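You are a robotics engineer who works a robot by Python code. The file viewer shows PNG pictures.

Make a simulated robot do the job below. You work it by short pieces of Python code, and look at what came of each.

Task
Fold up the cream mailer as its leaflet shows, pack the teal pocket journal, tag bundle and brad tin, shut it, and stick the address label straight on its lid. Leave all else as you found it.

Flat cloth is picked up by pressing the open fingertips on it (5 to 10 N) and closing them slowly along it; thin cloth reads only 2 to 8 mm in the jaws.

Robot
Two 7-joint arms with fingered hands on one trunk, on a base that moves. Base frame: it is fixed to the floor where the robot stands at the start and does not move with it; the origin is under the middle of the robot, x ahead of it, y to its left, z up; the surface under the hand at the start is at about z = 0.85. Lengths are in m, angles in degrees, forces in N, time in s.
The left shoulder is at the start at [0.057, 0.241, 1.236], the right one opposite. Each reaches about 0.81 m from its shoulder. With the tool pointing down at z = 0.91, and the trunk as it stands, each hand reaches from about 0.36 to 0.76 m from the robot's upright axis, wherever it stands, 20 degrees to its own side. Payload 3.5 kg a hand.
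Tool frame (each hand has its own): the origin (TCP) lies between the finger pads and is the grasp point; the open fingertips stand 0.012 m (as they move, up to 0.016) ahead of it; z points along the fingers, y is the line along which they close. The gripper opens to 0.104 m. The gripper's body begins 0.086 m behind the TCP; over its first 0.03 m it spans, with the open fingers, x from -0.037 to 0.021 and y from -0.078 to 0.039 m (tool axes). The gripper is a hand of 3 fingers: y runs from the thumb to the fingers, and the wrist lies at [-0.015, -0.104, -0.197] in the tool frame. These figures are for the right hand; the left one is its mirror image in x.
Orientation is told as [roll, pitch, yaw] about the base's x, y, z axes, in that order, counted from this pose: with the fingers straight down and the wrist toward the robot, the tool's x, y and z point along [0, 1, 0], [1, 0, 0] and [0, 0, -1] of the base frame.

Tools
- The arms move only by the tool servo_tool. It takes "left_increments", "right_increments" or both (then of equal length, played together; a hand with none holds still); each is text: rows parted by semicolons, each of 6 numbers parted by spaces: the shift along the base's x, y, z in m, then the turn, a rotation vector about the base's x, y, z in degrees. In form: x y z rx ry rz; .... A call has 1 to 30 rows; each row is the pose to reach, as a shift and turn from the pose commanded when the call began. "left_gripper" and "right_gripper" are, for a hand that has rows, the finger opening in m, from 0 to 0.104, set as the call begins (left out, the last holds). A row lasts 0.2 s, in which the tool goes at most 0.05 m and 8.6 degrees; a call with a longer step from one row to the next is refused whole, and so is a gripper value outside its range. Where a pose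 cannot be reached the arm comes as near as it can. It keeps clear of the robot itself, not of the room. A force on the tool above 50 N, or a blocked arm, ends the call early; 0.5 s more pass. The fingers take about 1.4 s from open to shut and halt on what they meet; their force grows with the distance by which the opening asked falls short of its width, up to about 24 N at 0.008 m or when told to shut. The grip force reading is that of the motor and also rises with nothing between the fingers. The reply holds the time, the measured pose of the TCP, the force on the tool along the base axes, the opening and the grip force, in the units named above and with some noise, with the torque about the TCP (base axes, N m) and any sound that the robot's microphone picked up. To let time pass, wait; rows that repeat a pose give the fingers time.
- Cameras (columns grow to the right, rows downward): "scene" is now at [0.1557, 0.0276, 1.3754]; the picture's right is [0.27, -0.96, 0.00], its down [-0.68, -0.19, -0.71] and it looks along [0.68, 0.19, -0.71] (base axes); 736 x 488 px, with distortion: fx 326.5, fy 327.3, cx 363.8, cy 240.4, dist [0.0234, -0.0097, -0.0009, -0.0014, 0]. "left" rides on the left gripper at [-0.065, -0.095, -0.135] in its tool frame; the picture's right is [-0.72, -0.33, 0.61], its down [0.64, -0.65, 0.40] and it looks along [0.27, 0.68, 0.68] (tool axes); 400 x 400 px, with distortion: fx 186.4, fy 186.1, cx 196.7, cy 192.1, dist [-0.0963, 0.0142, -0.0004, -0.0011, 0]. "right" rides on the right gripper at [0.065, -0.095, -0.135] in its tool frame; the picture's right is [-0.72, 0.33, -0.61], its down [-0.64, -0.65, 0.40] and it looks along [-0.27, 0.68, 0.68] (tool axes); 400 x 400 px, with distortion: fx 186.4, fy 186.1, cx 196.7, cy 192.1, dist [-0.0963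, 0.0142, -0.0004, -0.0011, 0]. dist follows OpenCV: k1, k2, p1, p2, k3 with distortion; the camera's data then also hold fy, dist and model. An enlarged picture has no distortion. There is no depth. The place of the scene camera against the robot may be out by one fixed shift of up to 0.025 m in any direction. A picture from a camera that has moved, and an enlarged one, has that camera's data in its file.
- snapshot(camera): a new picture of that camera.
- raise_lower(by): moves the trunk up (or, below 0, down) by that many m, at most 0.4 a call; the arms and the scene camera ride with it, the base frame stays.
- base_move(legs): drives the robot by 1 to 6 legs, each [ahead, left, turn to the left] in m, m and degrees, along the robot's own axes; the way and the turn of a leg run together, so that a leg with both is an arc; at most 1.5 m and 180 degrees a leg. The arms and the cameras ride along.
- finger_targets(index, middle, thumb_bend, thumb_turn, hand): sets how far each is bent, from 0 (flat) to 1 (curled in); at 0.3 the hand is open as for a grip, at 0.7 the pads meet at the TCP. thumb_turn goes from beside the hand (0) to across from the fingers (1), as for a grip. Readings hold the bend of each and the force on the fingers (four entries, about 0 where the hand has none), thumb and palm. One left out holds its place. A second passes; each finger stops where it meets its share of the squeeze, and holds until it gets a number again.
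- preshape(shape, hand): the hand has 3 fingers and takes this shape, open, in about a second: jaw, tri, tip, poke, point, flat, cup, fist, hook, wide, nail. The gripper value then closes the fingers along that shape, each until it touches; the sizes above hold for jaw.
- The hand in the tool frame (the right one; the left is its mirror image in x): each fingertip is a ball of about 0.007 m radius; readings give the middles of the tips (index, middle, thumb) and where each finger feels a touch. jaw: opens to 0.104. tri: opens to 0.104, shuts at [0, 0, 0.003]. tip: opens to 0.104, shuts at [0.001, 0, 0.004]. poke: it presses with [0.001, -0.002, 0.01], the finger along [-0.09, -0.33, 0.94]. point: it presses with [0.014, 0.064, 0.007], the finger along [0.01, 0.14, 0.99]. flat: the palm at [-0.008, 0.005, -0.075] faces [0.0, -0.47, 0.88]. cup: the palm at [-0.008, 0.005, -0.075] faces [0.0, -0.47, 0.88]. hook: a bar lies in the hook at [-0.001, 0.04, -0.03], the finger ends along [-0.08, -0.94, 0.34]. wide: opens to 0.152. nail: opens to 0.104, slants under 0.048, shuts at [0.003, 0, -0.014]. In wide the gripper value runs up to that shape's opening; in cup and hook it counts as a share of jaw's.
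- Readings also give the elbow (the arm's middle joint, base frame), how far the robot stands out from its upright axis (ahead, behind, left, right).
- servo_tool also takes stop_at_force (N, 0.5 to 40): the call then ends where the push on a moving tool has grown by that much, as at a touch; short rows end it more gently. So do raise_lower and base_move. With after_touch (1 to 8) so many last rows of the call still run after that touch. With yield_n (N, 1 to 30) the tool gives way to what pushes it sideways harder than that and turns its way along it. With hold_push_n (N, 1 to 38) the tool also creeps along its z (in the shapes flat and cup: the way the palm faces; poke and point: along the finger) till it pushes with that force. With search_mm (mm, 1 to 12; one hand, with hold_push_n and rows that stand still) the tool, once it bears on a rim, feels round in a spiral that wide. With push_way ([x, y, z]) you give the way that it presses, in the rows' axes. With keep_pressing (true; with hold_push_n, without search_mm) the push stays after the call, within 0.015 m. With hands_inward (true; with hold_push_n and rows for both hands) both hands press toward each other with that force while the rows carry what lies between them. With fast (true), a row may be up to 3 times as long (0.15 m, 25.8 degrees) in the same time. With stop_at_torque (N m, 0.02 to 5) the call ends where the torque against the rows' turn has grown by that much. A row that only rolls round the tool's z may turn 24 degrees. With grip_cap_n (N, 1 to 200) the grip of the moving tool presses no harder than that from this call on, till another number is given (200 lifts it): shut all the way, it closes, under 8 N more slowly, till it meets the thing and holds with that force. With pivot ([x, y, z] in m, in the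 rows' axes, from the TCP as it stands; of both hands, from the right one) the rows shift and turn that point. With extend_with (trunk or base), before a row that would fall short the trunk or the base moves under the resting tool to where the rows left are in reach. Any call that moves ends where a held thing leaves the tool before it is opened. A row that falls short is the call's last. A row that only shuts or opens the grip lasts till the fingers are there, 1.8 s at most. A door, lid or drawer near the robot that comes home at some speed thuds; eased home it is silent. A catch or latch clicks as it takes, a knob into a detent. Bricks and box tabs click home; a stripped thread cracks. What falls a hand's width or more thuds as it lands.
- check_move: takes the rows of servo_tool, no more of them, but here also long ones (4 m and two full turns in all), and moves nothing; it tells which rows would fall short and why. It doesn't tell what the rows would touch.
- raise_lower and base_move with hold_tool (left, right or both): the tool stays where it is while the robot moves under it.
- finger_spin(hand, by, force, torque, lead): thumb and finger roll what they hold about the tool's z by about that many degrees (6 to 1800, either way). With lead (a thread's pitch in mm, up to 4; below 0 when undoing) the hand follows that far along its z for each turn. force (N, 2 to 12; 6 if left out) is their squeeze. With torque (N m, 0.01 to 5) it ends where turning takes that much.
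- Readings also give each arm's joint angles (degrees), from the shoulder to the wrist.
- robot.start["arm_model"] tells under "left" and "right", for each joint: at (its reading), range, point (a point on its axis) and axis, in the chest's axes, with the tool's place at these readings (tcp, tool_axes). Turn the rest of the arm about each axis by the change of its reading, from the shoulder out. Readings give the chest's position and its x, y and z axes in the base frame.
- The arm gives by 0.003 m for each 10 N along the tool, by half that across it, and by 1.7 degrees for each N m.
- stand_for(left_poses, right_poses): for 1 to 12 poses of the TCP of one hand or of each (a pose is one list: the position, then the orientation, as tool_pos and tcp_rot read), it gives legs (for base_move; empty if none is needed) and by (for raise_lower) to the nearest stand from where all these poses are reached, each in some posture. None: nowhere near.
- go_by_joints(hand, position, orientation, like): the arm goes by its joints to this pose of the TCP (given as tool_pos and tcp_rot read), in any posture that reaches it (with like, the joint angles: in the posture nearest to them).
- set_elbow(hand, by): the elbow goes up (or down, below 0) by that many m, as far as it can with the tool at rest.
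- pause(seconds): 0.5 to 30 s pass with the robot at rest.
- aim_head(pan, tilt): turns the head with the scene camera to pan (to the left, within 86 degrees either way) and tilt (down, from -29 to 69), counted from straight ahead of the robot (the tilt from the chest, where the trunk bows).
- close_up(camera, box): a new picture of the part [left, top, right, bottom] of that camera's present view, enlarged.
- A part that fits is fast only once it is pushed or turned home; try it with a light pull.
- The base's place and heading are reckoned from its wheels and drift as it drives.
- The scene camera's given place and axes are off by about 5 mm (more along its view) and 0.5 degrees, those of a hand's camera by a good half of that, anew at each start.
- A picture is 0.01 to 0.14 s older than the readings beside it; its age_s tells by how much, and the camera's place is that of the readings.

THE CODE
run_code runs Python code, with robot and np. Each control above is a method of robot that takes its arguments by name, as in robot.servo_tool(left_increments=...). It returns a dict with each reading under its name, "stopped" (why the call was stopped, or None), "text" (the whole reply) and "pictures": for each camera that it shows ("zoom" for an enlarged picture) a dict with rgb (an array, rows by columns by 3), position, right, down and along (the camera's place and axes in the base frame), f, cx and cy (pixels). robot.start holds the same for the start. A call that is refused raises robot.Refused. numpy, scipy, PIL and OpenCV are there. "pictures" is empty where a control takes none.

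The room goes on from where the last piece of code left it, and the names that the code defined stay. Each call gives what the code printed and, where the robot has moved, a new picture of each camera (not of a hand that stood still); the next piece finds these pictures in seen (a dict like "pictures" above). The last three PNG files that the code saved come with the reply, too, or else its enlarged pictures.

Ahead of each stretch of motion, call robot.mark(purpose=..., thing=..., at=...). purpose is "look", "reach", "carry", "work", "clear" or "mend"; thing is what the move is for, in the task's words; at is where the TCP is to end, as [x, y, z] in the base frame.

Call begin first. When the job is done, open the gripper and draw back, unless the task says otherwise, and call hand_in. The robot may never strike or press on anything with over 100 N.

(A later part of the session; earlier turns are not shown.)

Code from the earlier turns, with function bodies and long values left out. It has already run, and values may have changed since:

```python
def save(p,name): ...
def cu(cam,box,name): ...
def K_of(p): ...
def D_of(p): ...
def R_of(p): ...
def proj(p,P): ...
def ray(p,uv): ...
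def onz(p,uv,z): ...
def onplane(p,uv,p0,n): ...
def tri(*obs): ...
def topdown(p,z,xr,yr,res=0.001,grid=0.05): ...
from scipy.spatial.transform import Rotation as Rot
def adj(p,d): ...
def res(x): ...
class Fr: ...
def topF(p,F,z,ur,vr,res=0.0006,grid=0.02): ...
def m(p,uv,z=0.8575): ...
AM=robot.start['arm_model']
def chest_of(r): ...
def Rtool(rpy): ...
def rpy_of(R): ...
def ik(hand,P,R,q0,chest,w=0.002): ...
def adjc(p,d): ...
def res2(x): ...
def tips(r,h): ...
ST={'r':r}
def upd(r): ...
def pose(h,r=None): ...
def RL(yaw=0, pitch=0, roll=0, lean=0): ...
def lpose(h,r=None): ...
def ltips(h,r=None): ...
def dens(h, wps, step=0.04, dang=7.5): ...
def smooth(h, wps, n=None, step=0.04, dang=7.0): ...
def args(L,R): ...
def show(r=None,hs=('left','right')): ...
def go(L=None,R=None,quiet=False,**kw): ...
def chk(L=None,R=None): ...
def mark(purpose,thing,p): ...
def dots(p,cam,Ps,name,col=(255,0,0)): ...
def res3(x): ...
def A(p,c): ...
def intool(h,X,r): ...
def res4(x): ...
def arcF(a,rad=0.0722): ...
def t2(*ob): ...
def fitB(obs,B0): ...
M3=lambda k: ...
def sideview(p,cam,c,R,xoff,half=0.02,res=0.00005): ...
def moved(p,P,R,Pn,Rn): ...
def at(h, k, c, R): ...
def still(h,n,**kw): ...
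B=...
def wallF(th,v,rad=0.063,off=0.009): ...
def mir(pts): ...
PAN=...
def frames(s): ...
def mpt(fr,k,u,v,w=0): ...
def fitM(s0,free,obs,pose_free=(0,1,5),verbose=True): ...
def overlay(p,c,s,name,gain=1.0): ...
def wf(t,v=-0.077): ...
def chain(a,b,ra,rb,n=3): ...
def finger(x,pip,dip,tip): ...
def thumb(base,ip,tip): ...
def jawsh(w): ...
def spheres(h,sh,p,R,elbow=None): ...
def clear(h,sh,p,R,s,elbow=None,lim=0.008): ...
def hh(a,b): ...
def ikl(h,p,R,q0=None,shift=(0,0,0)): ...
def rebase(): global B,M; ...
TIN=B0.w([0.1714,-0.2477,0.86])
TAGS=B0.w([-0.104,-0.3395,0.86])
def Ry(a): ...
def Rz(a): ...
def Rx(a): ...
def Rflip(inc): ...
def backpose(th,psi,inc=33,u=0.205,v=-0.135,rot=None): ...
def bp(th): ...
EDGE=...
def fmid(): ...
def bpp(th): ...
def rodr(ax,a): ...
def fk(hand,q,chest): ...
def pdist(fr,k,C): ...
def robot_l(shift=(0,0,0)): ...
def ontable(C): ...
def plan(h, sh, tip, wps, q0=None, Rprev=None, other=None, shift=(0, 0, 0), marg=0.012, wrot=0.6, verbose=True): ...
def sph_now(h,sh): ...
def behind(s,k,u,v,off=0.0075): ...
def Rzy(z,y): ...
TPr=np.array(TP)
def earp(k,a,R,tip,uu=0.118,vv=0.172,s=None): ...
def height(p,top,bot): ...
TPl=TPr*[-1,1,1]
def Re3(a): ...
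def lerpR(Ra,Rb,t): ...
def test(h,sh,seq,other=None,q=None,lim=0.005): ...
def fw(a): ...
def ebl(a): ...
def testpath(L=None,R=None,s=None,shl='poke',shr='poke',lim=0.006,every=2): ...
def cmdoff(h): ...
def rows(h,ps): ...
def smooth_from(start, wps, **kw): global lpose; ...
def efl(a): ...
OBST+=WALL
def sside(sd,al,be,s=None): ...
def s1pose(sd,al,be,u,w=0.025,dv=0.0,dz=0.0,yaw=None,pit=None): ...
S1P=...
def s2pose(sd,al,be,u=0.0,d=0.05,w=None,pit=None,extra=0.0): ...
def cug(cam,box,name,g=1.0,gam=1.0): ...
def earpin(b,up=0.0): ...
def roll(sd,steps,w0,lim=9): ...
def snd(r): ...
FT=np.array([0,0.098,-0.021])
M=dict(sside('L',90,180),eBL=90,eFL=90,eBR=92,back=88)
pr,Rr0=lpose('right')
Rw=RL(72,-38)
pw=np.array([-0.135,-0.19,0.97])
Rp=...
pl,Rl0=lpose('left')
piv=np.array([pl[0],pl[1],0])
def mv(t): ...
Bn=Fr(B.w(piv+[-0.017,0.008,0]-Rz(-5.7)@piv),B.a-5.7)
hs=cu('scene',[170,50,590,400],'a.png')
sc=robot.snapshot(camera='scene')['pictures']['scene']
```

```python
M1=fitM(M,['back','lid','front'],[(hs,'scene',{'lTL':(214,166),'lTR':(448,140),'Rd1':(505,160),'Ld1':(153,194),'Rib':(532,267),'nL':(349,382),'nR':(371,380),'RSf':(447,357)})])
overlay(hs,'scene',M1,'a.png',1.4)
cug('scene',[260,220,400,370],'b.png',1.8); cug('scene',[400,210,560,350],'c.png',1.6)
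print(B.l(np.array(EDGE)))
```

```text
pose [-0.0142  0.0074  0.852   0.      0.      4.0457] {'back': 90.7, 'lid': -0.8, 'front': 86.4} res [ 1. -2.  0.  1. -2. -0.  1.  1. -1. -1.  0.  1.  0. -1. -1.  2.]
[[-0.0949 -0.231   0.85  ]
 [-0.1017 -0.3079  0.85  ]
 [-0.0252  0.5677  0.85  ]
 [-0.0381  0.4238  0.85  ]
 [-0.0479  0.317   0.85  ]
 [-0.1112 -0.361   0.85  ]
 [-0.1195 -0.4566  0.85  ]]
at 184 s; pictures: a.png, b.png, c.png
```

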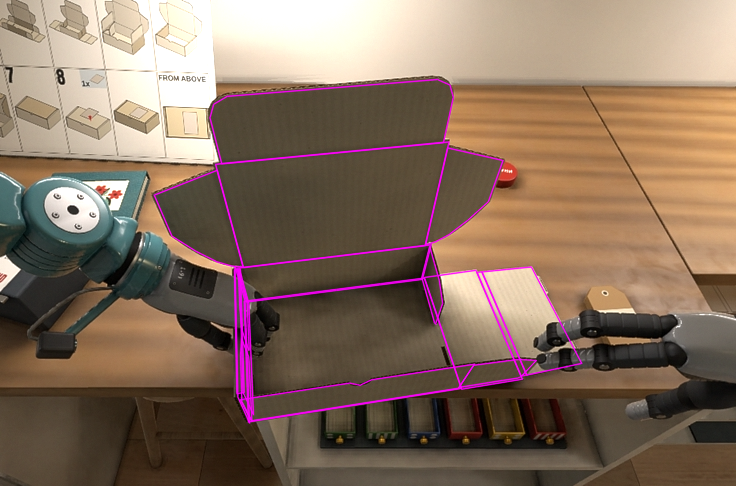

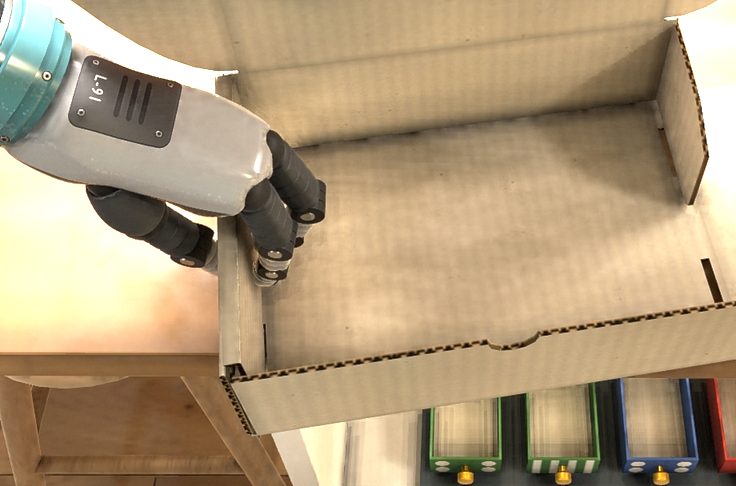

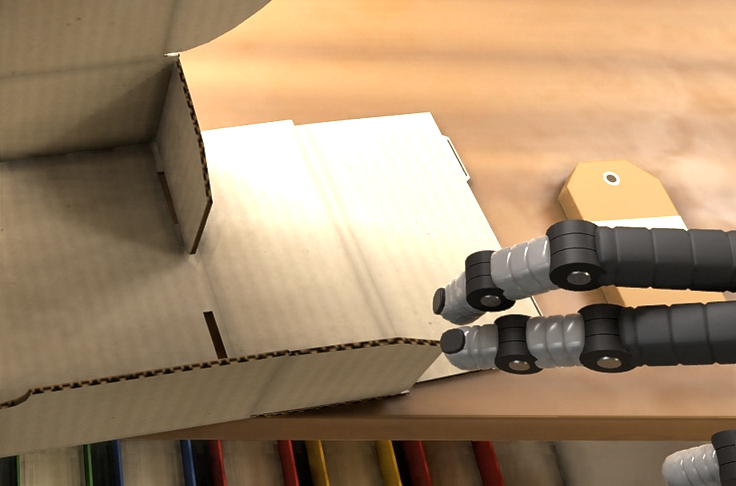

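```python
M=M1; rebase(); print(B.a, B.o)
E=B.l(np.array(EDGE)); pf=np.polyfit(E[:,1],E[:,0],1); print('edge u at v=.117,0,-.26',np.polyval(pf,[0.117,0,-0.26]),np.degrees(np.arctan(pf[0])))
print(lpose('left')[0],lpose('right')[0]); print(ltips('left'),ltips('right'))
print(S1P, TPr, TPl, FT); print(ST['r']['text'])
```

```text
32.6008864604918 [0.5162 0.0227 0.    ]
edge u at v=.117,0,-.26 [-0.043  -0.062  -0.1042] 9.219395140129444
[-0.0013  0.1198  0.8784] [-0.1378 -0.1939  0.9741]
[[-0.0089  0.1095  0.876 ]
 [ 0.0084  0.1089  0.8773]
 [ 0.0003  0.1285  0.875 ]] [[-0.1235 -0.1441  1.0035]
 [-0.107  -0.1494  1.0034]
 [-0.1572 -0.2382  0.9413]]
[(2, 2, -0.06), (8, 8, -0.06), (16, 13, -0.054), (26, 15, -0.042), (37, 16, -0.03), (48, 16, -0.02), (59, 16, -0.012), (70, 16, -0.01), (80, 17, -0.01), (89, 19, -0.01), (91, 30, -0.01), (91, 42, -0.01), (91, 48, -0.01)] [0.001 0.003 0.003] [-0.001  0.003  0.003] [ 0.     0.098 -0.021]
t: 178.9
left_tool_pos: [0.4506, 0.1229, 0.8784]
left_tcp_rot: [0.7, -6.9, -66.2]
left_wrist_force: [1.3, 0.9, 3.2]
left_ft_torque: [0.0, 0.03, 0.01]
left_width: 0.0085
left_grasp_force: 14.2
left_shape: jaw
left_bend: [0.67, 0.7, 0.67, 1.0]
left_finger forces: [7.9, 3.8, 0.2, 0.1, 11.3, 0.1]
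left_fingertips: [[-0.006, 0.011, 0.0037], [0.0112, 0.0091, 0.0023], [0.0002, -0.0092, 0.0023]]
left_touch: [[-0.007, 0.0077, 0.0027], [0.0101, 0.0038, 0.0003], [-0.0008, -0.0039, 0.0034]]
left_joint angles: [104.3, 38.4, -137.4, 104.8, -24.9, 17.3, 92.7]
left_elbow: [0.2392, 0.3595, 1.252]
right_tool_pos: [0.5046, -0.2149, 0.9741]
right_tcp_rot: [1.2, -33.0, 99.6]
right_wrist_force: [0.5, 0.1, 0.7]
right_ft_torque: [-0.03, 0.01, -0.01]
right_width: 0.0942
right_grasp_force: 0.1
right_shape: jaw
right_bend: [0.31, 0.3, 0.36, 0.98]
right_finger forces: [0.1, 0.1, 0.1, 0.1, 0.1, 0.0]
right_fingertips: [[0.0062, 0.0591, 0.0035], [-0.0111, 0.0604, 0.004], [0.0005, -0.0584, 0.0012]]
right_joint angles: [0.8, 88.9, -27.5, 122.8, 161.4, -36.6, -106.4]
right_elbow: [0.4137, -0.6068, 1.2153]
left joints allow a turn about the tool's z of: [270.0, -180.0]
trunk travel left (down, up): [-0.332, 0.422]
robot x, y, heading: [0.1297, -0.1422, 23.6]
stands out: [0.459, 0.24, 0.49, 0.606]
chest position: [0.1585, -0.1269, 1.2386]
chest axes: [[0.912, 0.397, -0.1029], [-0.3991, 0.9169, 0.0001], [0.0944, 0.041, 0.9947]]
head pan, tilt: [0.0, 51.9]
at 184 s; pictures: none, as the robot has not moved
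```

```python
Bc=B; Mc=dict(M)
piv=np.array([0.0,0.117,0]); a2=23.3
pw=Bc.w(piv); B=Fr([0,0,0],a2); B=Fr(pw-B.R@piv,a2)
def boxat(da):
    s=dict(Mc); Rk=Rot.from_euler('z',da,degrees=True).as_matrix(); o=piv-Rk@piv; s['pose']=np.array([o[0],o[1],0.852,0,0,da]); return s
da0=Bc.a-a2; M=boxat(da0)
print('robot',robot_l((0,0,0)),'tags',B.l(np.array(TAGS)),'tin',B.l(np.array(TIN)))
print(np.round(B.l(np.array([o[0] for o in OBST])),3),[o[1] for o in OBST])
print(lpose('right')[0],rpy_of(lpose('right')[1]),AM['right']['range'])
w=0.025; shj=jawsh(w); tipI=np.array([0.006,w/2+0.0075,0.003]); tipM=np.array([-0.011,w/2+0.0075,0.004])
Rp=RL(78,-33,0)
seq=[]
for da in (da0,4,0):
    s=boxat(da); c=mpt(frames(s),'eFR',-0.128,-0.150,0.009); seq.append(((c-Rp@tipM,Rp),s))
print('pull'); q=test('right',shj,seq)
s0=boxat(0); seq=[]
for a,R_ in ((0,RL(68,-35,0)),(45,RL(68,-35,0)),(90,RL(72,-35,3)),(115,RL(76,-37,6)),(135,RL(80,-38,10))):
    s=dict(s0,eFR=a); seq.append((earp('eFR',a,R_,tipI if a<100 else tipI,0.118,0.173,s0),s))
print('ear'); q=test('right',shj,seq,q=q)
print('s1'); s0['eFR']=90
seq=[(s1pose('R',al,be,u),dict(s0,sideR=al,spineR=be/2,inR=be/2)) for al,be,u in S1P]
q=test('right',shj,seq,q=q)
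```

```text
robot [-0.4013  0.003   0.    ] tags [ 0.0468 -0.3354  0.86  ] tin [ 0.322  -0.2432  0.86  ]
[[ 0.322 -0.243  0.86 ]
 [ 0.012 -0.335  0.855]
 [ 0.047 -0.335  0.855]
 [ 0.082 -0.335  0.855]
 [ 0.048  0.381  0.905]
 [ 0.056  0.41   0.905]
 [ 0.063  0.439  0.905]
 [ 0.071  0.468  0.905]
 [ 0.074  0.373  0.905]
 [ 0.082  0.402  0.905]
 [ 0.09   0.431  0.905]
 [ 0.097  0.46   0.905]
 [ 0.1    0.366  0.905]
 [ 0.108  0.395  0.905]
 [ 0.116  0.424  0.905]
 [ 0.123  0.453  0.905]
 [ 0.126  0.359  0.905]
 [ 0.134  0.387  0.905]
 [ 0.142  0.416  0.905]
 [ 0.149  0.445  0.905]
 [ 0.02   0.411  0.922]
 [ 0.027  0.434  0.922]
 [ 0.033  0.457  0.922]
 [-0.451  0.938  0.8  ]
 [-0.451  0.938  0.95 ]
 [-0.451  0.938  1.1  ]
 [-0.351  0.938  0.8  ]
 [-0.351  0.938  0.95 ]
 [-0.351  0.938  1.1  ]
 [-0.251  0.939  0.8  ]
 [-0.251  0.939  0.95 ]
 [-0.251  0.939  1.1  ]
 [-0.151  0.939  0.8  ]
 [-0.151  0.939  0.95 ]
 [-0.151  0.939  1.1  ]
 [-0.051  0.939  0.8  ]
 [-0.051  0.939  0.95 ]
 [-0.051  0.939  1.1  ]
 [ 0.049  0.939  0.8  ]
 [ 0.049  0.939  0.95 ]
 [ 0.049  0.939  1.1  ]
 [ 0.149  0.939  0.8  ]
 [ 0.149  0.939  0.95 ]
 [ 0.149  0.939  1.1  ]
 [ 0.249  0.939  0.8  ]
 [ 0.249  0.939  0.95 ]
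 [ 0.249  0.939  1.1  ]
 [ 0.349  0.94   0.8  ]
 [ 0.349  0.94   0.95 ]
 [ 0.349  0.94   1.1  ]] [0.03, 0.032, 0.032, 0.032, 0.02, 0.02, 0.02, 0.02, 0.02, 0.02, 0.02, 0.02, 0.02, 0.02, 0.02, 0.02, 0.02, 0.02, 0.02, 0.02, 0.018, 0.018, 0.018, 0.3, 0.3, 0.3, 0.3, 0.3, 0.3, 0.3, 0.3, 0.3, 0.3, 0.3, 0.3, 0.3, 0.3, 0.3, 0.3, 0.3, 0.3, 0.3, 0.3, 0.3, 0.3, 0.3, 0.3, 0.3, 0.3, 0.3]
[-0.0858 -0.2121  0.9741] [  1.2 -33.   76.3] [[-66.0, 170.0], [-23.0, 147.0], [-147.0, 147.0], [2.0, 144.0], [-164.0, 164.0], [-115.0, 115.0], [-172.0, 172.0]]
pull
[-0.043 -0.174  0.893] [  5  54 -21 108 119 -51 -82] 0 {'eFR': (-3, 3)} hand  obst (76, (22, 1))
[-0.068 -0.171  0.893] [ -4  49 -11 113 111 -56 -78] 0 {'eFR': (-3, 3)} hand  obst (90, (22, 1))
[-0.087 -0.166  0.893] [-10  43  -3 116 105 -61 -76] 0 {'eFR': (-3, 3)} hand  obst (103, (22, 1))
ear
[-0.091 -0.192  0.88 ] [-20  34   8 117 103 -61 -79] 0 {'eFR': (-3, 9)} hand  obst (111, (22, 1))
[-0.05  -0.182  0.883] [-10  32   4 112  99 -63 -74] 0 {'eFR': (-7, 11)} hand  obst (82, (22, 1))
[-0.026 -0.145  0.884] [  2  32  -5 106  98 -65 -71] 0 {'eFR': (0, 5)} hand  obst (66, (22, 1))
[-0.026 -0.12   0.883] [  7  31 -11 101 101 -68 -73] 0 {'eFR': (0, 5)} hand  obst (48, (23, 1))
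[-0.033 -0.102  0.882] [ 13  31 -17  96 105 -72 -73] 0 {'eFR': (0, 5)} hand  obst (37, (23, 1))
s1
[ 0.006 -0.253  0.866] [  4  32   7  83 113 -78 -92] 0 {'inR': (-5, 16), 'table': (-8, 17)} hand  obst (4, (13, 1))
[ 0.006 -0.25   0.886] [  5  35   6  88 112 -77 -86] 0 {'inR': (-2, 16)} hand  obst (19, (14, 1))
[ 0.01  -0.243  0.909] [  8  39   2  93 110 -75 -80] 0 {'inR': (0, 16)} hand  obst (42, (15, 1))
[ 0.02  -0.229  0.932] [ 14  42  -4  95 110 -75 -75] 0 {'inR': (0, 16)} hand  obst (68, (15, 1))
[ 0.028 -0.21   0.954] [ 22  45 -11  97 109 -74 -69] 0 {'inR': (0, 17)} hand  obst (99, (15, 1))
[ 0.034 -0.189  0.972] [ 30  46 -20  98 109 -74 -65] 0 {'inR': (-1, 17)} hand  obst (127, (16, 2))
[ 0.038 -0.165  0.985] [ 36  46 -26 100 106 -72 -59] 0 {'inR': (-2, 17)} hand  obst (155, (16, 2))
[ 0.036 -0.14   0.994] [ 41  46 -32 104 102 -69 -52] 0 {'inR': (-2, 17)} hand  obst (181, (16, 2))
[ 0.032 -0.115  0.998] [ 46  45 -39 107  98 -67 -45] 0 {'inR': (-2, 17)} hand  obst (199, (27, 1))
[ 0.029 -0.091  0.997] [ 51  44 -46 108  94 -65 -39] 0 {'inR': (-1, 17)} hand  obst (204, (28, 1))
[ 0.026 -0.074  0.992] [ 56  42 -52 109  91 -64 -34] 0 {'inR': (-1, 17)} hand  obst (208, (28, 1))
[ 0.024 -0.063  0.985] [ 60  41 -58 109  88 -64 -30] 0 {'inR': (-1, 17)} hand  obst (211, (28, 1))
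[ 0.023 -0.057  0.981] [ 62  41 -61 109  88 -62 -29] 0 {'inR': (-1, 17)} hand  obst (212, (28, 1))
at 184 s; pictures: none, as the robot has not moved
```

```python
M=boxat(0); s0=dict(M)
def touch(h,sh,p,R,s,k,n):
    for _ in range(4):
        C,rad=spheres(h,sh,p,R); d=(pdist(frames(s),k,C)-rad).min(); p=p+np.array(n)*d
    return p,R
def earpose(a,R_):
    s=dict(s0,eFR=a); n=frames(s)['eFR'][0][:,2]
    p,_=earp('eFR',a,R_,tipM if a<90 else tipI,0.116,0.173,s0); return touch('right',shj,p-n*0.01,R_,s,'eFR',n),s
EAR=[earpose(a,R_) for a,R_ in ((0,RL(64,-35,0)),(22,RL(64,-35,0)),(45,RL(66,-35,0)),(68,RL(68,-35,0)),(90,RL(72,-35,3)),(115,RL(76,-37,6)),(138,RL(80,-38,10)))]
for hv,pit,yw in ((0.04,0,-90),(0.04,-10,-90),(0.05,0,-90),(0.05,5,-90),(0.04,-5,-80)):
    Rh=RL(yw,pit,0); ph=np.array([0.0,hv,0.852+0.011]); shl=jawsh(0)
    q,e,ea,el=ikl('left',ph,Rh); Sl=spheres('left',shl,ph,Rh,el)
    out=[hh(Sl,spheres('right',shj,*p))[0] for p,_ in EAR[-2:]]
    M=dict(s0,eFR=90)
    out+=[hh(Sl,spheres('right',shj,*s1pose('R',al,be,u)))[0] for al,be,u in S1P[-3:]+[(91,64,-0.01)]]
    out+=[hh(Sl,spheres('right',jawsh(s2pose('R',90,be)[1]),*s2pose('R',90,be)[0]))[0] for be in (90,100,122,150)]
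    print(hv,pit,yw,np.round(q),clear('left',shl,ph,Rh,M,el,0.02),out)
M=dict(s0)
q=test('right',shj,EAR)
```

```text
0.04 0 -90 [  90.   29. -117.  100.  -81.   28.  149.] {'base': (0, 11), 'lid': (19, 23), 'dustL': (11, 23), 'table': (2, 11)} [95, 75, 58, 44, 37, 22, 57, 56, 54, 59]
0.04 -10 -90 [  84.   35. -112.   99.  -66.   23.  128.] {'base': (-1, 17), 'sideL': (18, 12), 'spineL': (11, 12), 'inL': (11, 12), 'dustL': (11, 23), 'table': (1, 17)} [102, 83, 72, 58, 51, 36, 68, 65, 65, 68]
0.05 0 -90 [  89.   31. -115.  100.  -81.   29.  148.] {'base': (0, 11), 'spineL': (18, 12), 'inL': (18, 12), 'dustL': (11, 23), 'table': (2, 11)} [104, 85, 67, 53, 47, 32, 67, 66, 64, 69]
0.05 5 -90 [  89.   29. -114.  100.  -88.   35.  155.] {'base': (-1, 11), 'lid': (16, 23), 'tuck': (19, 23), 'dustL': (11, 23), 'table': (1, 11)} [101, 81, 61, 47, 40, 25, 60, 59, 57, 62]
0.04 -5 -80 [ 105.   21. -141.  105.    2.   -1.   84.] {'base': (0, 17), 'spineL': (20, 12), 'inL': (20, 12), 'table': (2, 17)} [98, 79, 65, 51, 44, 29, 62, 60, 60, 63]
[-0.108 -0.185  0.879] [-28  56  -5 122 123 -33 -92] 0 {'eFR': (0, 11)} hand  obst (132, (22, 1))
[-0.087 -0.184  0.881] [-22  46   0 119 110 -43 -81] 0 {'eFR': (0, 11)} hand  obst (116, (22, 1))
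[-0.066 -0.175  0.882] [-15  38   0 116 103 -53 -75] 0 {'eFR': (0, 11)} hand  obst (97, (22, 1))
[-0.05  -0.159  0.883] [ -9  34  -1 114  98 -57 -72] 0 {'eFR': (0, 11)} hand  obst (86, (22, 1))
[-0.026 -0.145  0.882] [  2  33  -7 106  99 -64 -72] 0 {'eFR': (0, 5)} hand  obst (64, (22, 1))
[-0.026 -0.12   0.881] [  7  31 -12 101 101 -68 -73] 0 {'eFR': (0, 5)} hand  obst (46, (23, 1))
[-0.035 -0.1    0.88 ] [ 12  30 -17  96 105 -71 -74] 0 {'eFR': (0, 5)} hand  obst (36, (23, 1))
at 184 s; pictures: none, as the robot has not moved
```

```python
Rp=RL(76,-33,0)
def pullp(da,off):
    s=boxat(da); c=mpt(frames(s),'front',-0.133,-0.112,0.0075+off); return (c-Rp@tipI,Rp)
a,_=pullp(da0,0.012)
P1=smooth('right',[(a+[0,-0.005,0.07],Rp),(a,Rp)])
P2=[pullp(d,-0.001) for d in np.linspace(da0,-0.3,6)]
testpath(R=P1,s=boxat(da0),shr=shj,shl=jawsh(0.008))
mark('reach','cream mailer',a)
ST['raw']=True
pl,Rl=lpose('left')
r=go(L=[(pl+[0,0,0.001],Rl)],R=P1,right_gripper=0.025)
mark('work','cream mailer',P2[-1][0])
r=go(R=P2)
ST['raw']=False
hs=cu('scene',[170,50,590,400],'a.png'); overlay(hs,'scene',boxat(0),'a.png',1.4)
```

```text
2 {'R': {'eFR': (5, 17)}}
4 {'R': {'eFR': (-10, 14)}}
rows 5 flags 2
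t 185.8 stopped None []
  left [-0.0035  0.1187  0.8798] rpy [  0.6  -6.9 -89.5] F [0.7 0.6 0. ] w 0.0084 ff [8.2, 3.5, 0.0, 0.0, 11.7, 0.0] q [ 104.   38. -138.  105.  -25.   17.   93.]
  right [-0.0229 -0.137   0.9001] rpy [  0.1 -33.4  75.9] F [0.  0.5 1.7] w 0.0198 ff [3.7, 0.0, 0.1, 0.1, 3.3, 0.1] q [ 21.  58. -42. 109. 123. -38. -80.]
t 187.5 stopped None []
  right [-0.075  -0.1318  0.8948] rpy [  0.1 -32.7  75.8] F [ 1.4  1.5 -0.4] w 0.0207 ff [2.5, 0.0, 0.0, 0.1, 0.9, 0.0] q [ 12.  64. -42. 119. 123. -30. -83.]
at 188 s; pictures: scene, right, a.png
```

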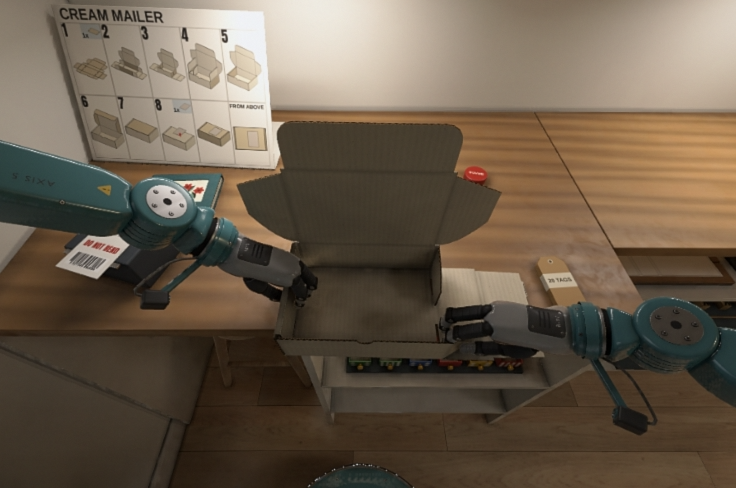

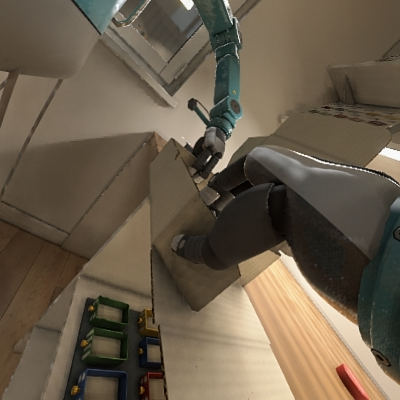

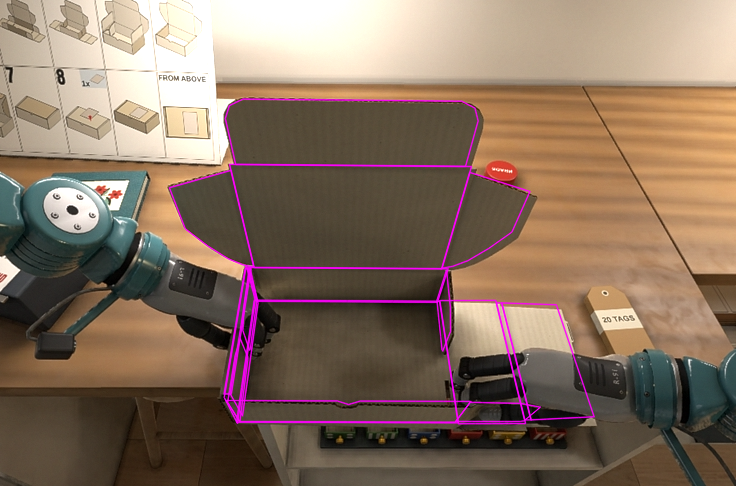

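```python
hs=cu('scene',[170,50,590,400],'a.png'); cug('scene',[400,260,550,380],'b.png',1.8); cug('right',[100,100,320,340],'c.png',1.6)
print(ltips('right'))
```

```text
[[-0.0766 -0.1152  0.8999]
 [-0.06   -0.1177  0.9024]
 [-0.0797 -0.1438  0.883 ]]
at 188 s; pictures: a.png, b.png, c.png
```

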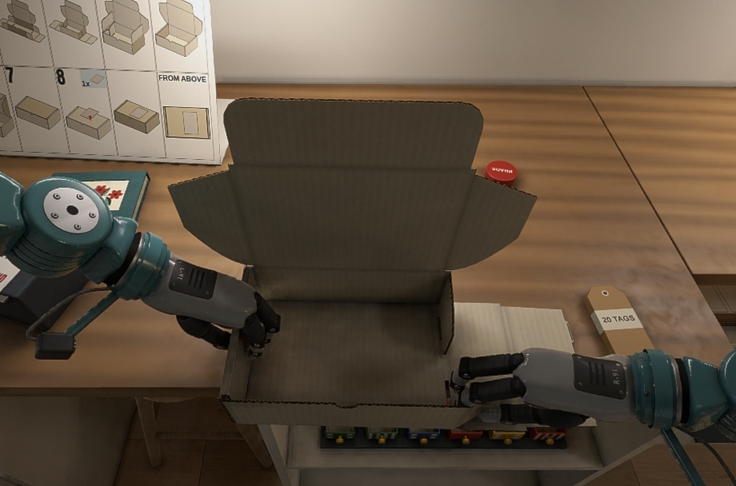

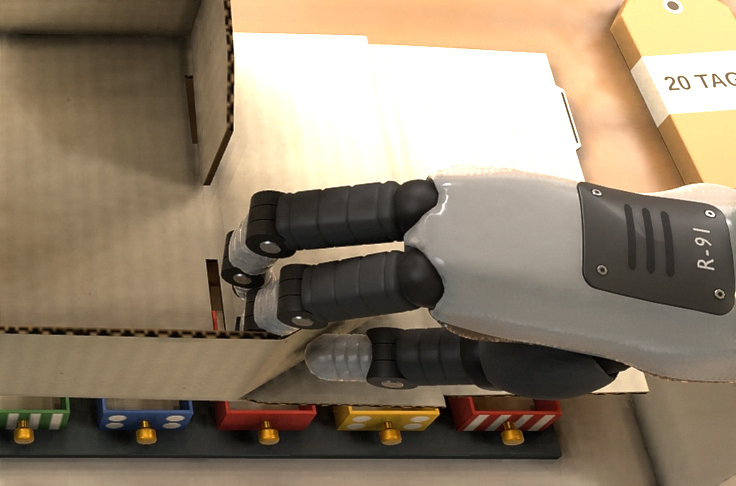

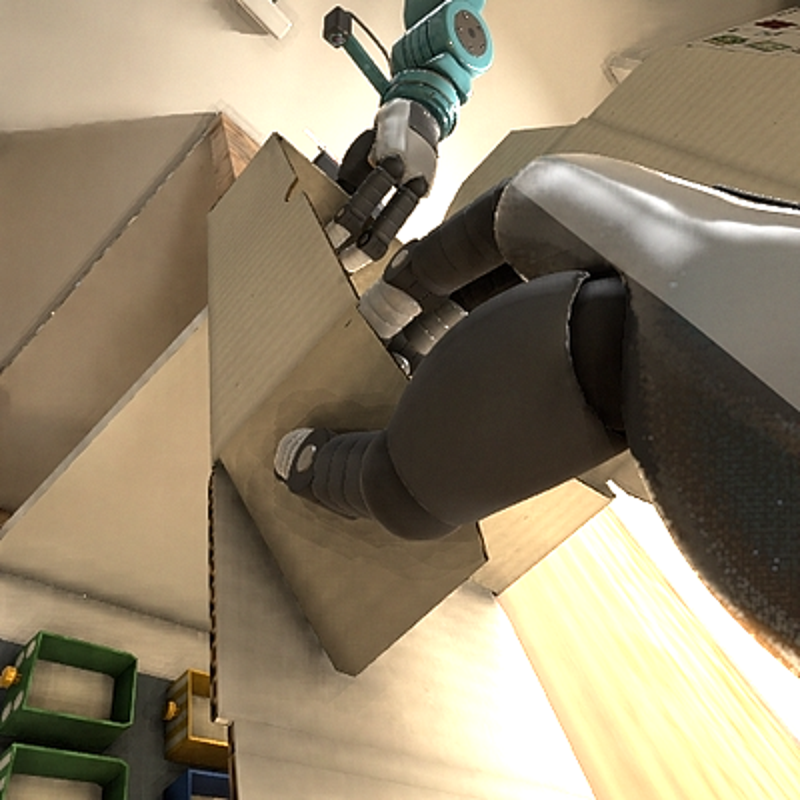

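```python
M=boxat(0); M['eFR']=35
M1=fitM(M,['back','lid','front','eBR'],[(hs,'scene',{'lTL':(229,165),'lTR':(475,169),'Rd1':(537,197),'Ld1':(168,186),'Rib':(561,309),'nL':(336,404),'nR':(359,404),'fL':(224,401),'bR3':(441,354)})],pose_free=(0,1,2,5))
M2=fitM(M,['back','lid','front','eBR'],[(hs,'scene',{'lTL':(229,165),'lTR':(475,169),'Rd1':(537,197),'Ld1':(168,186),'Rib':(561,309),'nL':(336,404),'nR':(359,404),'fL':(224,401),'bR3':(441,354)})])
overlay(hs,'scene',M2,'a.png',1.4)
for pit,yw in ((-10,-84),(-14,-86),(-12,-88)):
    Rh=RL(yw,pit,0); ph=np.array([-0.008,0.038,0.863]); q,e,ea,el=ikl('left',ph,Rh); print(np.round(q),clear('left',jawsh(0),ph,Rh,M2,el,0.025))
```

```text
pose [-0.0049 -0.0006  0.8569  0.      0.     -1.0841] {'back': 91.4, 'lid': -0.5, 'front': 86.2, 'eBR': 94.9} res [ 0. -0.  2.  1. -1. -1.  0.  1.  0. -0. -0. -0.  0.  0. -1.  0. -0.  0.]
pose [-0.0017 -0.0008  0.852   0.      0.     -1.2574] {'back': 91.7, 'lid': -1.7, 'front': 85.0, 'eBR': 94.0} res [ 3. -0. -0.  1. -3. -1.  4.  1. -2.  0. -0. -0. -0.  0.  0. -0. -0.  0.]
[  97.   29. -132.  104.  -46.    5.  121.] {'base': (-1, 17), 'eFL': (21, 12), 'sideL': (20, 12), 'spineL': (13, 12), 'inL': (13, 12), 'table': (1, 17)}
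[  85.   36. -117.  103.  -60.   14.  125.] {'base': (-1, 17), 'eFL': (15, 12), 'sideL': (13, 12), 'spineL': (7, 12), 'inL': (7, 12), 'table': (1, 17)}
[  87.   35. -118.  102.  -61.   16.  126.] {'base': (-1, 17), 'eFL': (18, 12), 'sideL': (16, 12), 'spineL': (10, 12), 'inL': (10, 12), 'dustL': (25, 23), 'table': (1, 17)}
at 188 s; pictures: a.png
```

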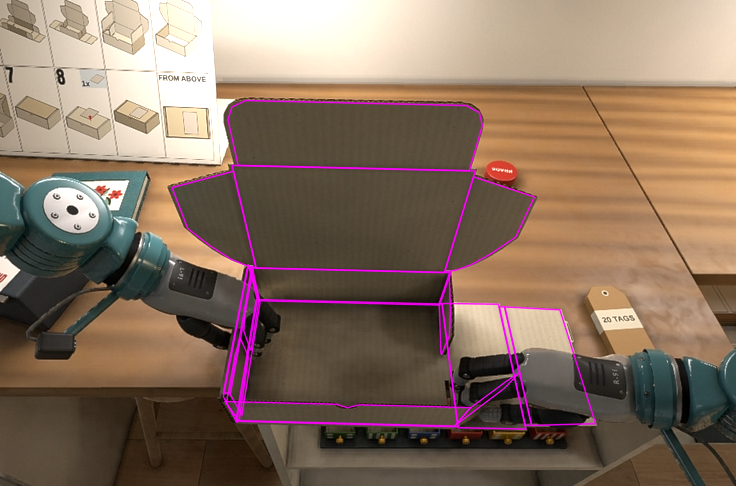

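```python
M=M2; rebase()
pl,Rl=lpose('left'); Rh=RL(-87,-11,0); ph=np.array([-0.004,0.038,0.866])
mark('reach','cream mailer',ph-[0,0,0.003])
L1=[(pl+[0,0,0.001],Rl),(pl+[0,0,0.008],Rl),(pl+[0,0,0.035],Rl),(pl+[0,-0.002,0.064],Rl),(pl+[0,-0.025,0.074],Rl)]
r=go(L=L1,left_gripper=0.03,grip_cap_n=200)
L2=smooth('left',[(np.array([-0.004,0.045,0.945]),Rh),(ph+[0,0,0.04],Rh),(ph,Rh)],step=0.03)
r=go(L=L2,left_gripper=0.0)
mark('work','cream mailer',ph-[0,0,0.003])
r=still('left',6,hold_push_n=14,push_way=[0,0,-1],keep_pressing=True); show(r,['right'])
hs=cu('scene',[170,50,590,400],'a.png'); overlay(hs,'scene',M,'a.png',1.4); print(ltips('right'))
```

```text
t 189.0 stopped None []
  left [-0.0045  0.0937  0.9533] rpy [  0.2  -6.8 -88.2] F [ 0.7 -0.2 -1.6] w 0.03 ff [0.0, 0.0, 0.0, 0.0, 0.0, 0.0] q [ 118.   35. -140.  112.  -21.   18.  101.]
t 190.4 stopped None []
  left [-0.0034  0.0386  0.8687] rpy [ -0. -11. -87.] F [-0.9  0.2  2.4] w 0.0 ff [0.1, 0.0, 0.0, 0.1, 2.1, 0.0] q [  98.   29. -132.  102.  -21.   10.   95.]
t 191.8 stopped None []
  left [-0.0045  0.0398  0.864 ] rpy [  0.  -11.  -86.9] F [-2.   5.  13.1] w 0.0 ff [0.1, 0.0, 0.1, 0.0, 0.0, 0.0] q [  97.   29. -132.  101.  -21.   10.   94.]
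t 191.8 stopped None []
  right [-0.0709 -0.1326  0.8953] rpy [  0.  -32.7  77.3] F [ 0.3 -0.   1. ] w 0.0204 ff [1.6, 0.0, 0.1, 0.0, 1.1, 0.1] q [ 12.  64. -42. 119. 124. -30. -83.]
[[-0.0738 -0.1169  0.9001]
 [-0.0562 -0.1181  0.9029]
 [-0.0753 -0.1443  0.8833]]
at 192 s; pictures: scene, left, a.png
```

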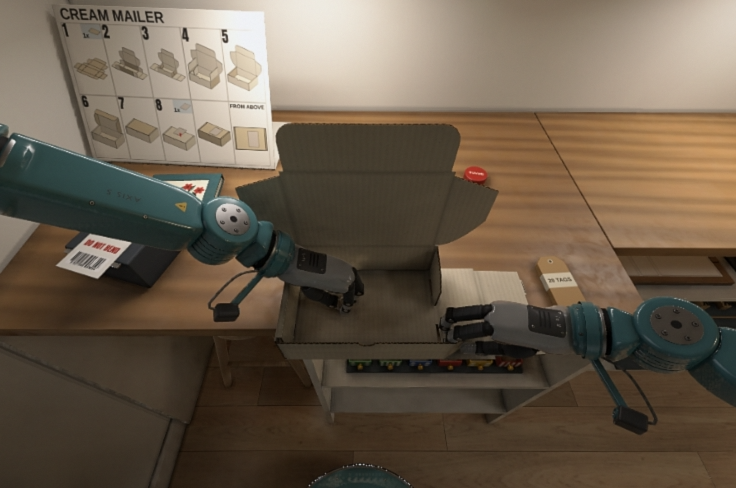

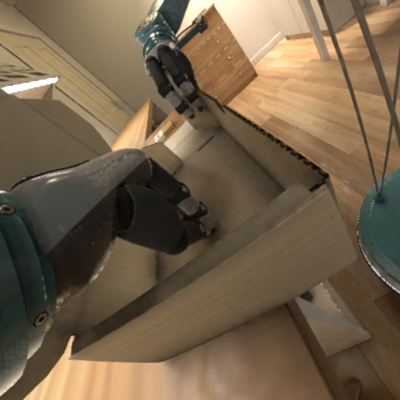

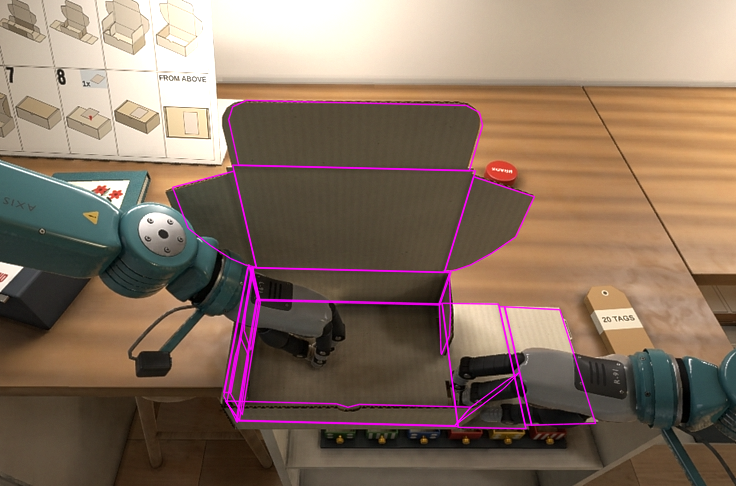

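```python
r=ST['r']; print([l for l in r['text'].split('\n') if l.startswith('left')])
F=np.array(r['left_wrist_force'])@B.R; T=np.array(r['left_ft_torque'])@B.R; print(F,T,'line point',np.cross(F,T)/(F@F)); print(ltips('left'))
cug('scene',[255,240,385,360],'b.png',1.8); cug('left',[60,120,380,390],'c.png',1.6)
```

```text
['left_tool_pos: [0.4791, 0.0476, 0.864]', 'left_tcp_rot: [0.0, -11.0, -64.9]', 'left_wrist_force: [-3.7, 3.9, 13.1]', 'left_mean force: [-2.92, 3.44, 11.8]', 'left_still pressing with: 14', 'left_ft_torque: [0.06, 0.06, -0.03]', 'left_width: 0.0', 'left_grasp_force: 24.1', 'left_shape: jaw', 'left_bend: [0.71, 0.72, 0.73, 1.0]', 'left_finger forces: [0.1, 0.0, 0.1, 0.0, 0.0, 0.0]', 'left_fingertips: [[-0.0059, 0.0023, 0.0039], [0.0096, 0.0023, 0.0019], [0.0005, -0.0025, 0.0012]]', 'left_joint angles: [96.8, 28.6, -131.7, 101.1, -21.4, 10.0, 94.2]', 'left_elbow: [0.2831, 0.3264, 1.2239]', "left joints allow a turn about the tool's z of: [280.0, -180.0]"]
[-1.9659  5.0035 13.1   ] [ 0.0781  0.0331 -0.03  ] line point [-0.0029  0.0048 -0.0023]
[[-0.0103  0.0365  0.8606]
 [ 0.0052  0.0377  0.8626]
 [-0.0042  0.042   0.8623]]
at 192 s; pictures: b.png, c.png
```

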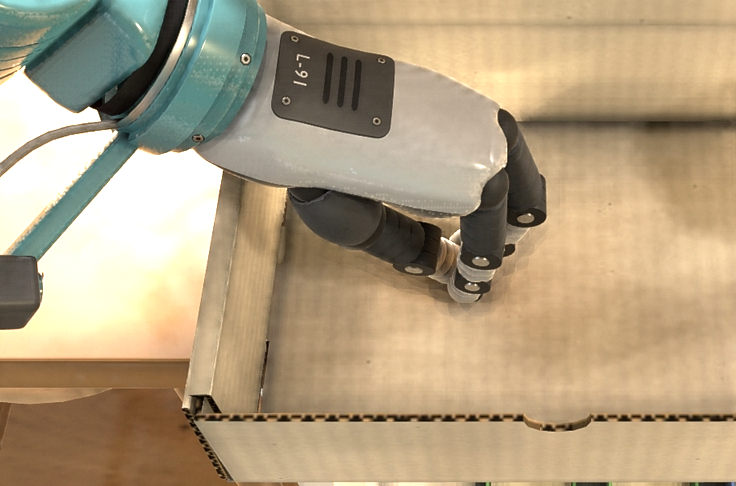

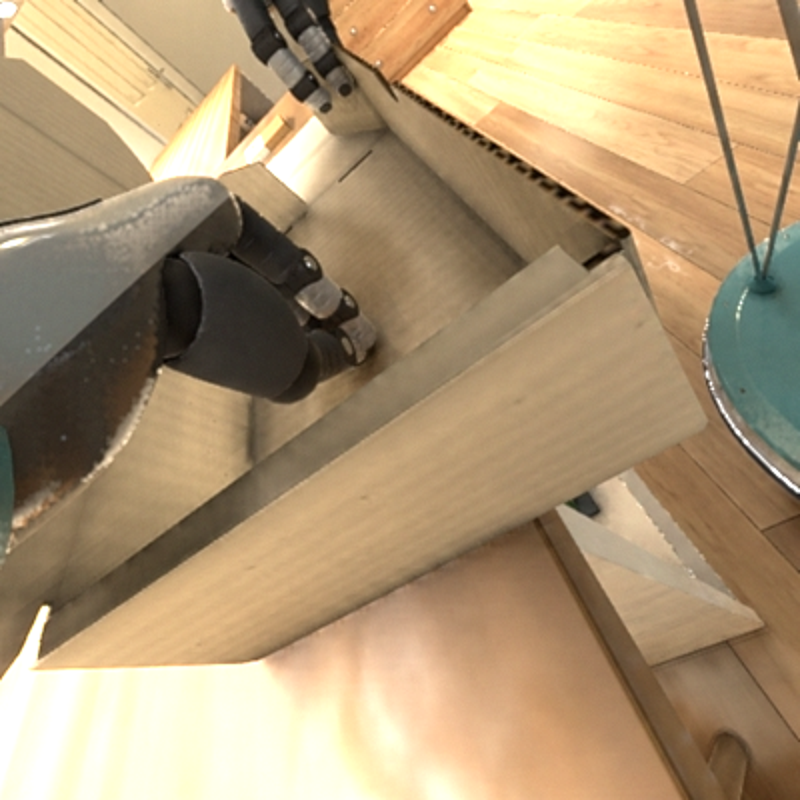

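```python
M1=fitM(M,['back','lid','front','eBR'],[(hs,'scene',{'lTL':(227,167),'lTR':(473,170),'Rd1':(534,197),'Ld1':(166,189),'Rib':(560,308),'nL':(336,407),'nR':(359,407),'fL':(222,406),'bR3':(441,354)})],pose_free=(0,1,5))
M=M1; rebase(); s0=dict(M)
w=0.055; shj=jawsh(w); tipT=np.array([0,-(w/2+0.0075),0.003])
def earT(a,R_,vv=0.166):
    s=dict(s0,eFR=a); return earp('eFR',a,R_,tipT,0.119,vv,s0),s
EAR=[earT(a,R_) for a,R_ in ((35,RL(76,-43,0)),(55,RL(76,-46,0)),(75,RL(76,-46,0)),(95,RL(78,-46,0)),(117,RL(82,-46,0)),(138,RL(86,-46,0)))]
q=test('right',shj,EAR,other=sph_now('left',jawsh(0)))
print(lpose('right')[0])
```

```text
pose [-0.0018  0.0014  0.852   0.      0.      0.6468] {'back': 91.5, 'lid': -1.1, 'front': 83.6, 'eBR': 93.1} res [ 2.  0. -0.  1. -2. -1.  3.  1. -3.  0. -1.  0. -0.  0.  2. -0. -0.  0.]
[-0.057 -0.139  0.919] [ -4  48 -15 114 121 -48 -85] 0 {'eFR': (0, 17)} hand (119, (11, 2)) obst (94, (23, 1))
[-0.043 -0.131  0.922] [ -3  36  -7 111 113 -58 -81] 0 {'eFR': (0, 17)} hand (110, (11, 1)) obst (79, (23, 1))
[-0.034 -0.117  0.923] [ -1  29  -4 110 106 -64 -77] 0 {'eFR': (0, 17)} hand (95, (5, 1)) obst (74, (23, 1))
[-0.03  -0.1    0.924] [  1  26  -6 109 103 -66 -76] 0 {'eFR': (0, 17)} hand (78, (5, 1)) obst (70, (23, 1))
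[-0.034 -0.081  0.923] [  4  25 -10 107 103 -67 -76] 0 {'eFR': (0, 17)} hand (60, (11, 1)) obst (68, (23, 1))
[-0.043 -0.065  0.922] [  6  25 -13 107 103 -68 -76] 0 {'eFR': (0, 17)} hand (46, (11, 1)) obst (70, (23, 1))
[-0.0706 -0.1332  0.8953]
at 192 s; pictures: none, as the robot has not moved
```

```python
mark('work','cream mailer',EAR[-1][0][0])
r=go(R=dens('right',[(p,R_,2) for (p,R_),s in EAR]),right_gripper=0.055); show(r,['left'])
hs=cu('scene',[170,50,590,400],'a.png'); overlay(hs,'scene',dict(M,eFR=138),'a.png',1.4)
```

```text
t 194.7 stopped None []
  right [-0.0403 -0.0659  0.9228] rpy [ -0.7 -46.2  86.6] F [ 2.7 -3.1  0.9] w 0.0551 ff [0.0, 0.0, 0.1, 0.0, 3.5, 0.0] q [ 21.  47. -42. 106. 130. -45. -91.]
t 194.7 stopped None []
  left [-0.0024  0.0382  0.8637] rpy [  0.2 -11.  -87.5] F [-0.5  4.  12.6] w 0.0 ff [0.0, 0.0, 0.1, 0.1, 0.0, 0.0] q [  97.   29. -132.  101.  -22.   10.   94.]
at 195 s; pictures: scene, right, a.png
```

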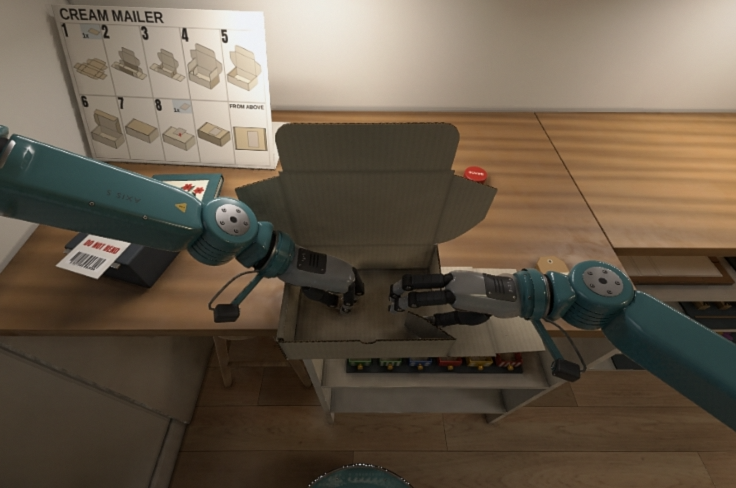

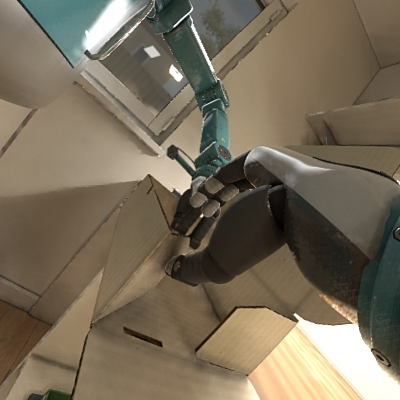

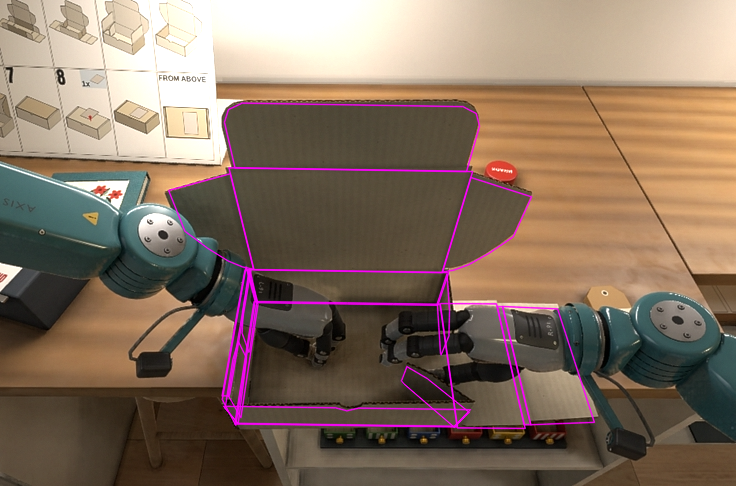

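```python
M['eFR']=90; M['front']=85
pa=s1pose('R',0,0,-0.061,dv=-0.03,dz=-0.003); pb=s1pose('R',0,0,-0.061,dv=-0.004,dz=-0.003)
print(pa[0],pb[0],ontable(np.array([pb[0]+pb[1]@np.array([0,-0.02,0.003]),[-0.0728,-0.27,0.85]])))
W1=[EAR[4][0],EAR[3][0],(np.array([-0.035,-0.135,0.925]),EAR[2][0][1]),(np.array([-0.045,-0.19,0.925]),pa[1])]
R1=dens('right',W1,step=0.03)
R2=smooth_from(R1[-1],[(pa[0]+[-0.004,-0.006,0.035],pa[1]),(pa[0],pa[1])])
testpath(R=R1[2:],s=M,shr=shj,shl=jawsh(0),every=1)
testpath(R=R2+[pb],s=M,shr=jawsh(0.025),shl=jawsh(0),every=1)
```

```text
[-0.0565 -0.2779  0.8558] [-0.0565 -0.2519  0.8558] [-0.0254 -0.0373]
rows 4 flags 0
3 {'R': {'table': (-7, 17)}}
4 {'R': {'inR': (5, 11), 'table': (-18, 17)}}
5 {'R': {'inR': (-1, 16), 'table': (-18, 17)}}
rows 6 flags 3
at 195 s; pictures: none, as the robot has not moved
```

```python
mark('clear','cream mailer',R1[-1][0]); r=go(R=R1)
mark('reach','cream mailer',pb[0])
R2=smooth('right',[(pa[0]+[-0.004,-0.006,0.035],pa[1]),(pa[0],pa[1])])
r=go(R=R2,right_gripper=0.025)
hs=cu('scene',[170,50,590,400],'a.png'); overlay(hs,'scene',M,'a.png',1.4); cug('right',[100,120,320,340],'c.png',1.3); print(ltips('right'))
```

```text
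t 196.5 stopped None []
  right [-0.0456 -0.1892  0.9245] rpy [  0.6 -45.1  67.6] F [ 0.2  0.3 -0.3] w 0.055 ff [0.0, 0.0, 0.1, 0.0, 0.0, 0.0] q [ -11.   58.  -12.  112.  142.  -41. -100.]
t 198.7 stopped None []
  right [-0.0563 -0.2784  0.8565] rpy [ -0.1 -44.8  68. ] F [-1.  -0.5  0.3] w 0.0249 ff [0.0, 0.0, 0.0, 0.0, 0.0, 0.0] q [ -13.   49.   -2.   89.  139.  -65. -109.]
[[-0.0558 -0.2608  0.8677]
 [-0.0398 -0.2664  0.8677]
 [-0.0603 -0.2896  0.8403]]
at 199 s; pictures: scene, right, a.png, c.png
```

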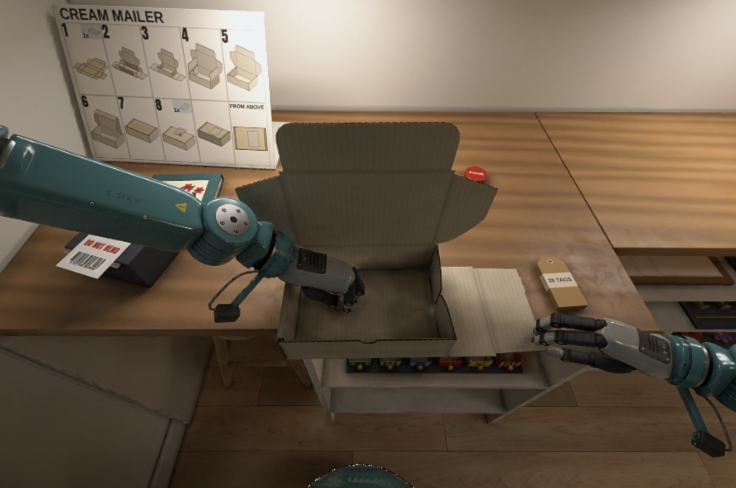

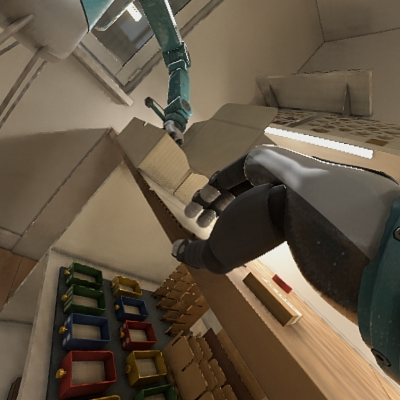

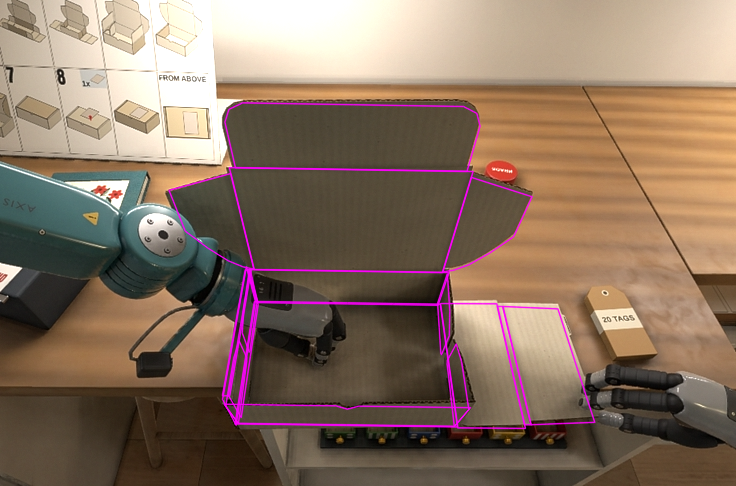

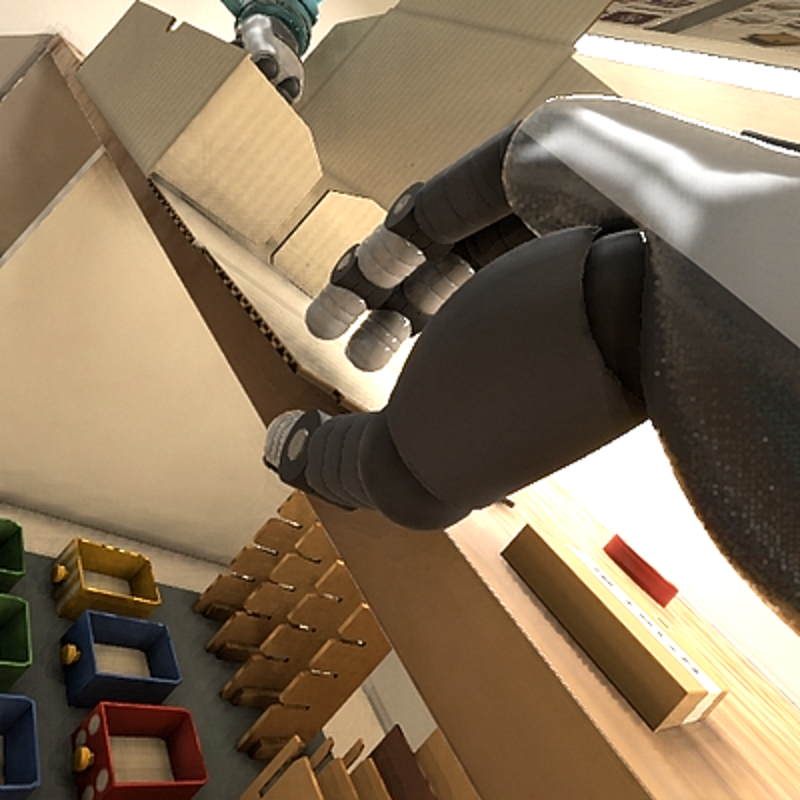

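```python
h2=cug('scene',[400,235,560,365],'b.png',1.5); print(h2['rgb'].shape); overlay(h2,'scene',M,'a.png',1.4)
```

```text
(486, 736, 3)
at 199 s; pictures: b.png, a.png
```

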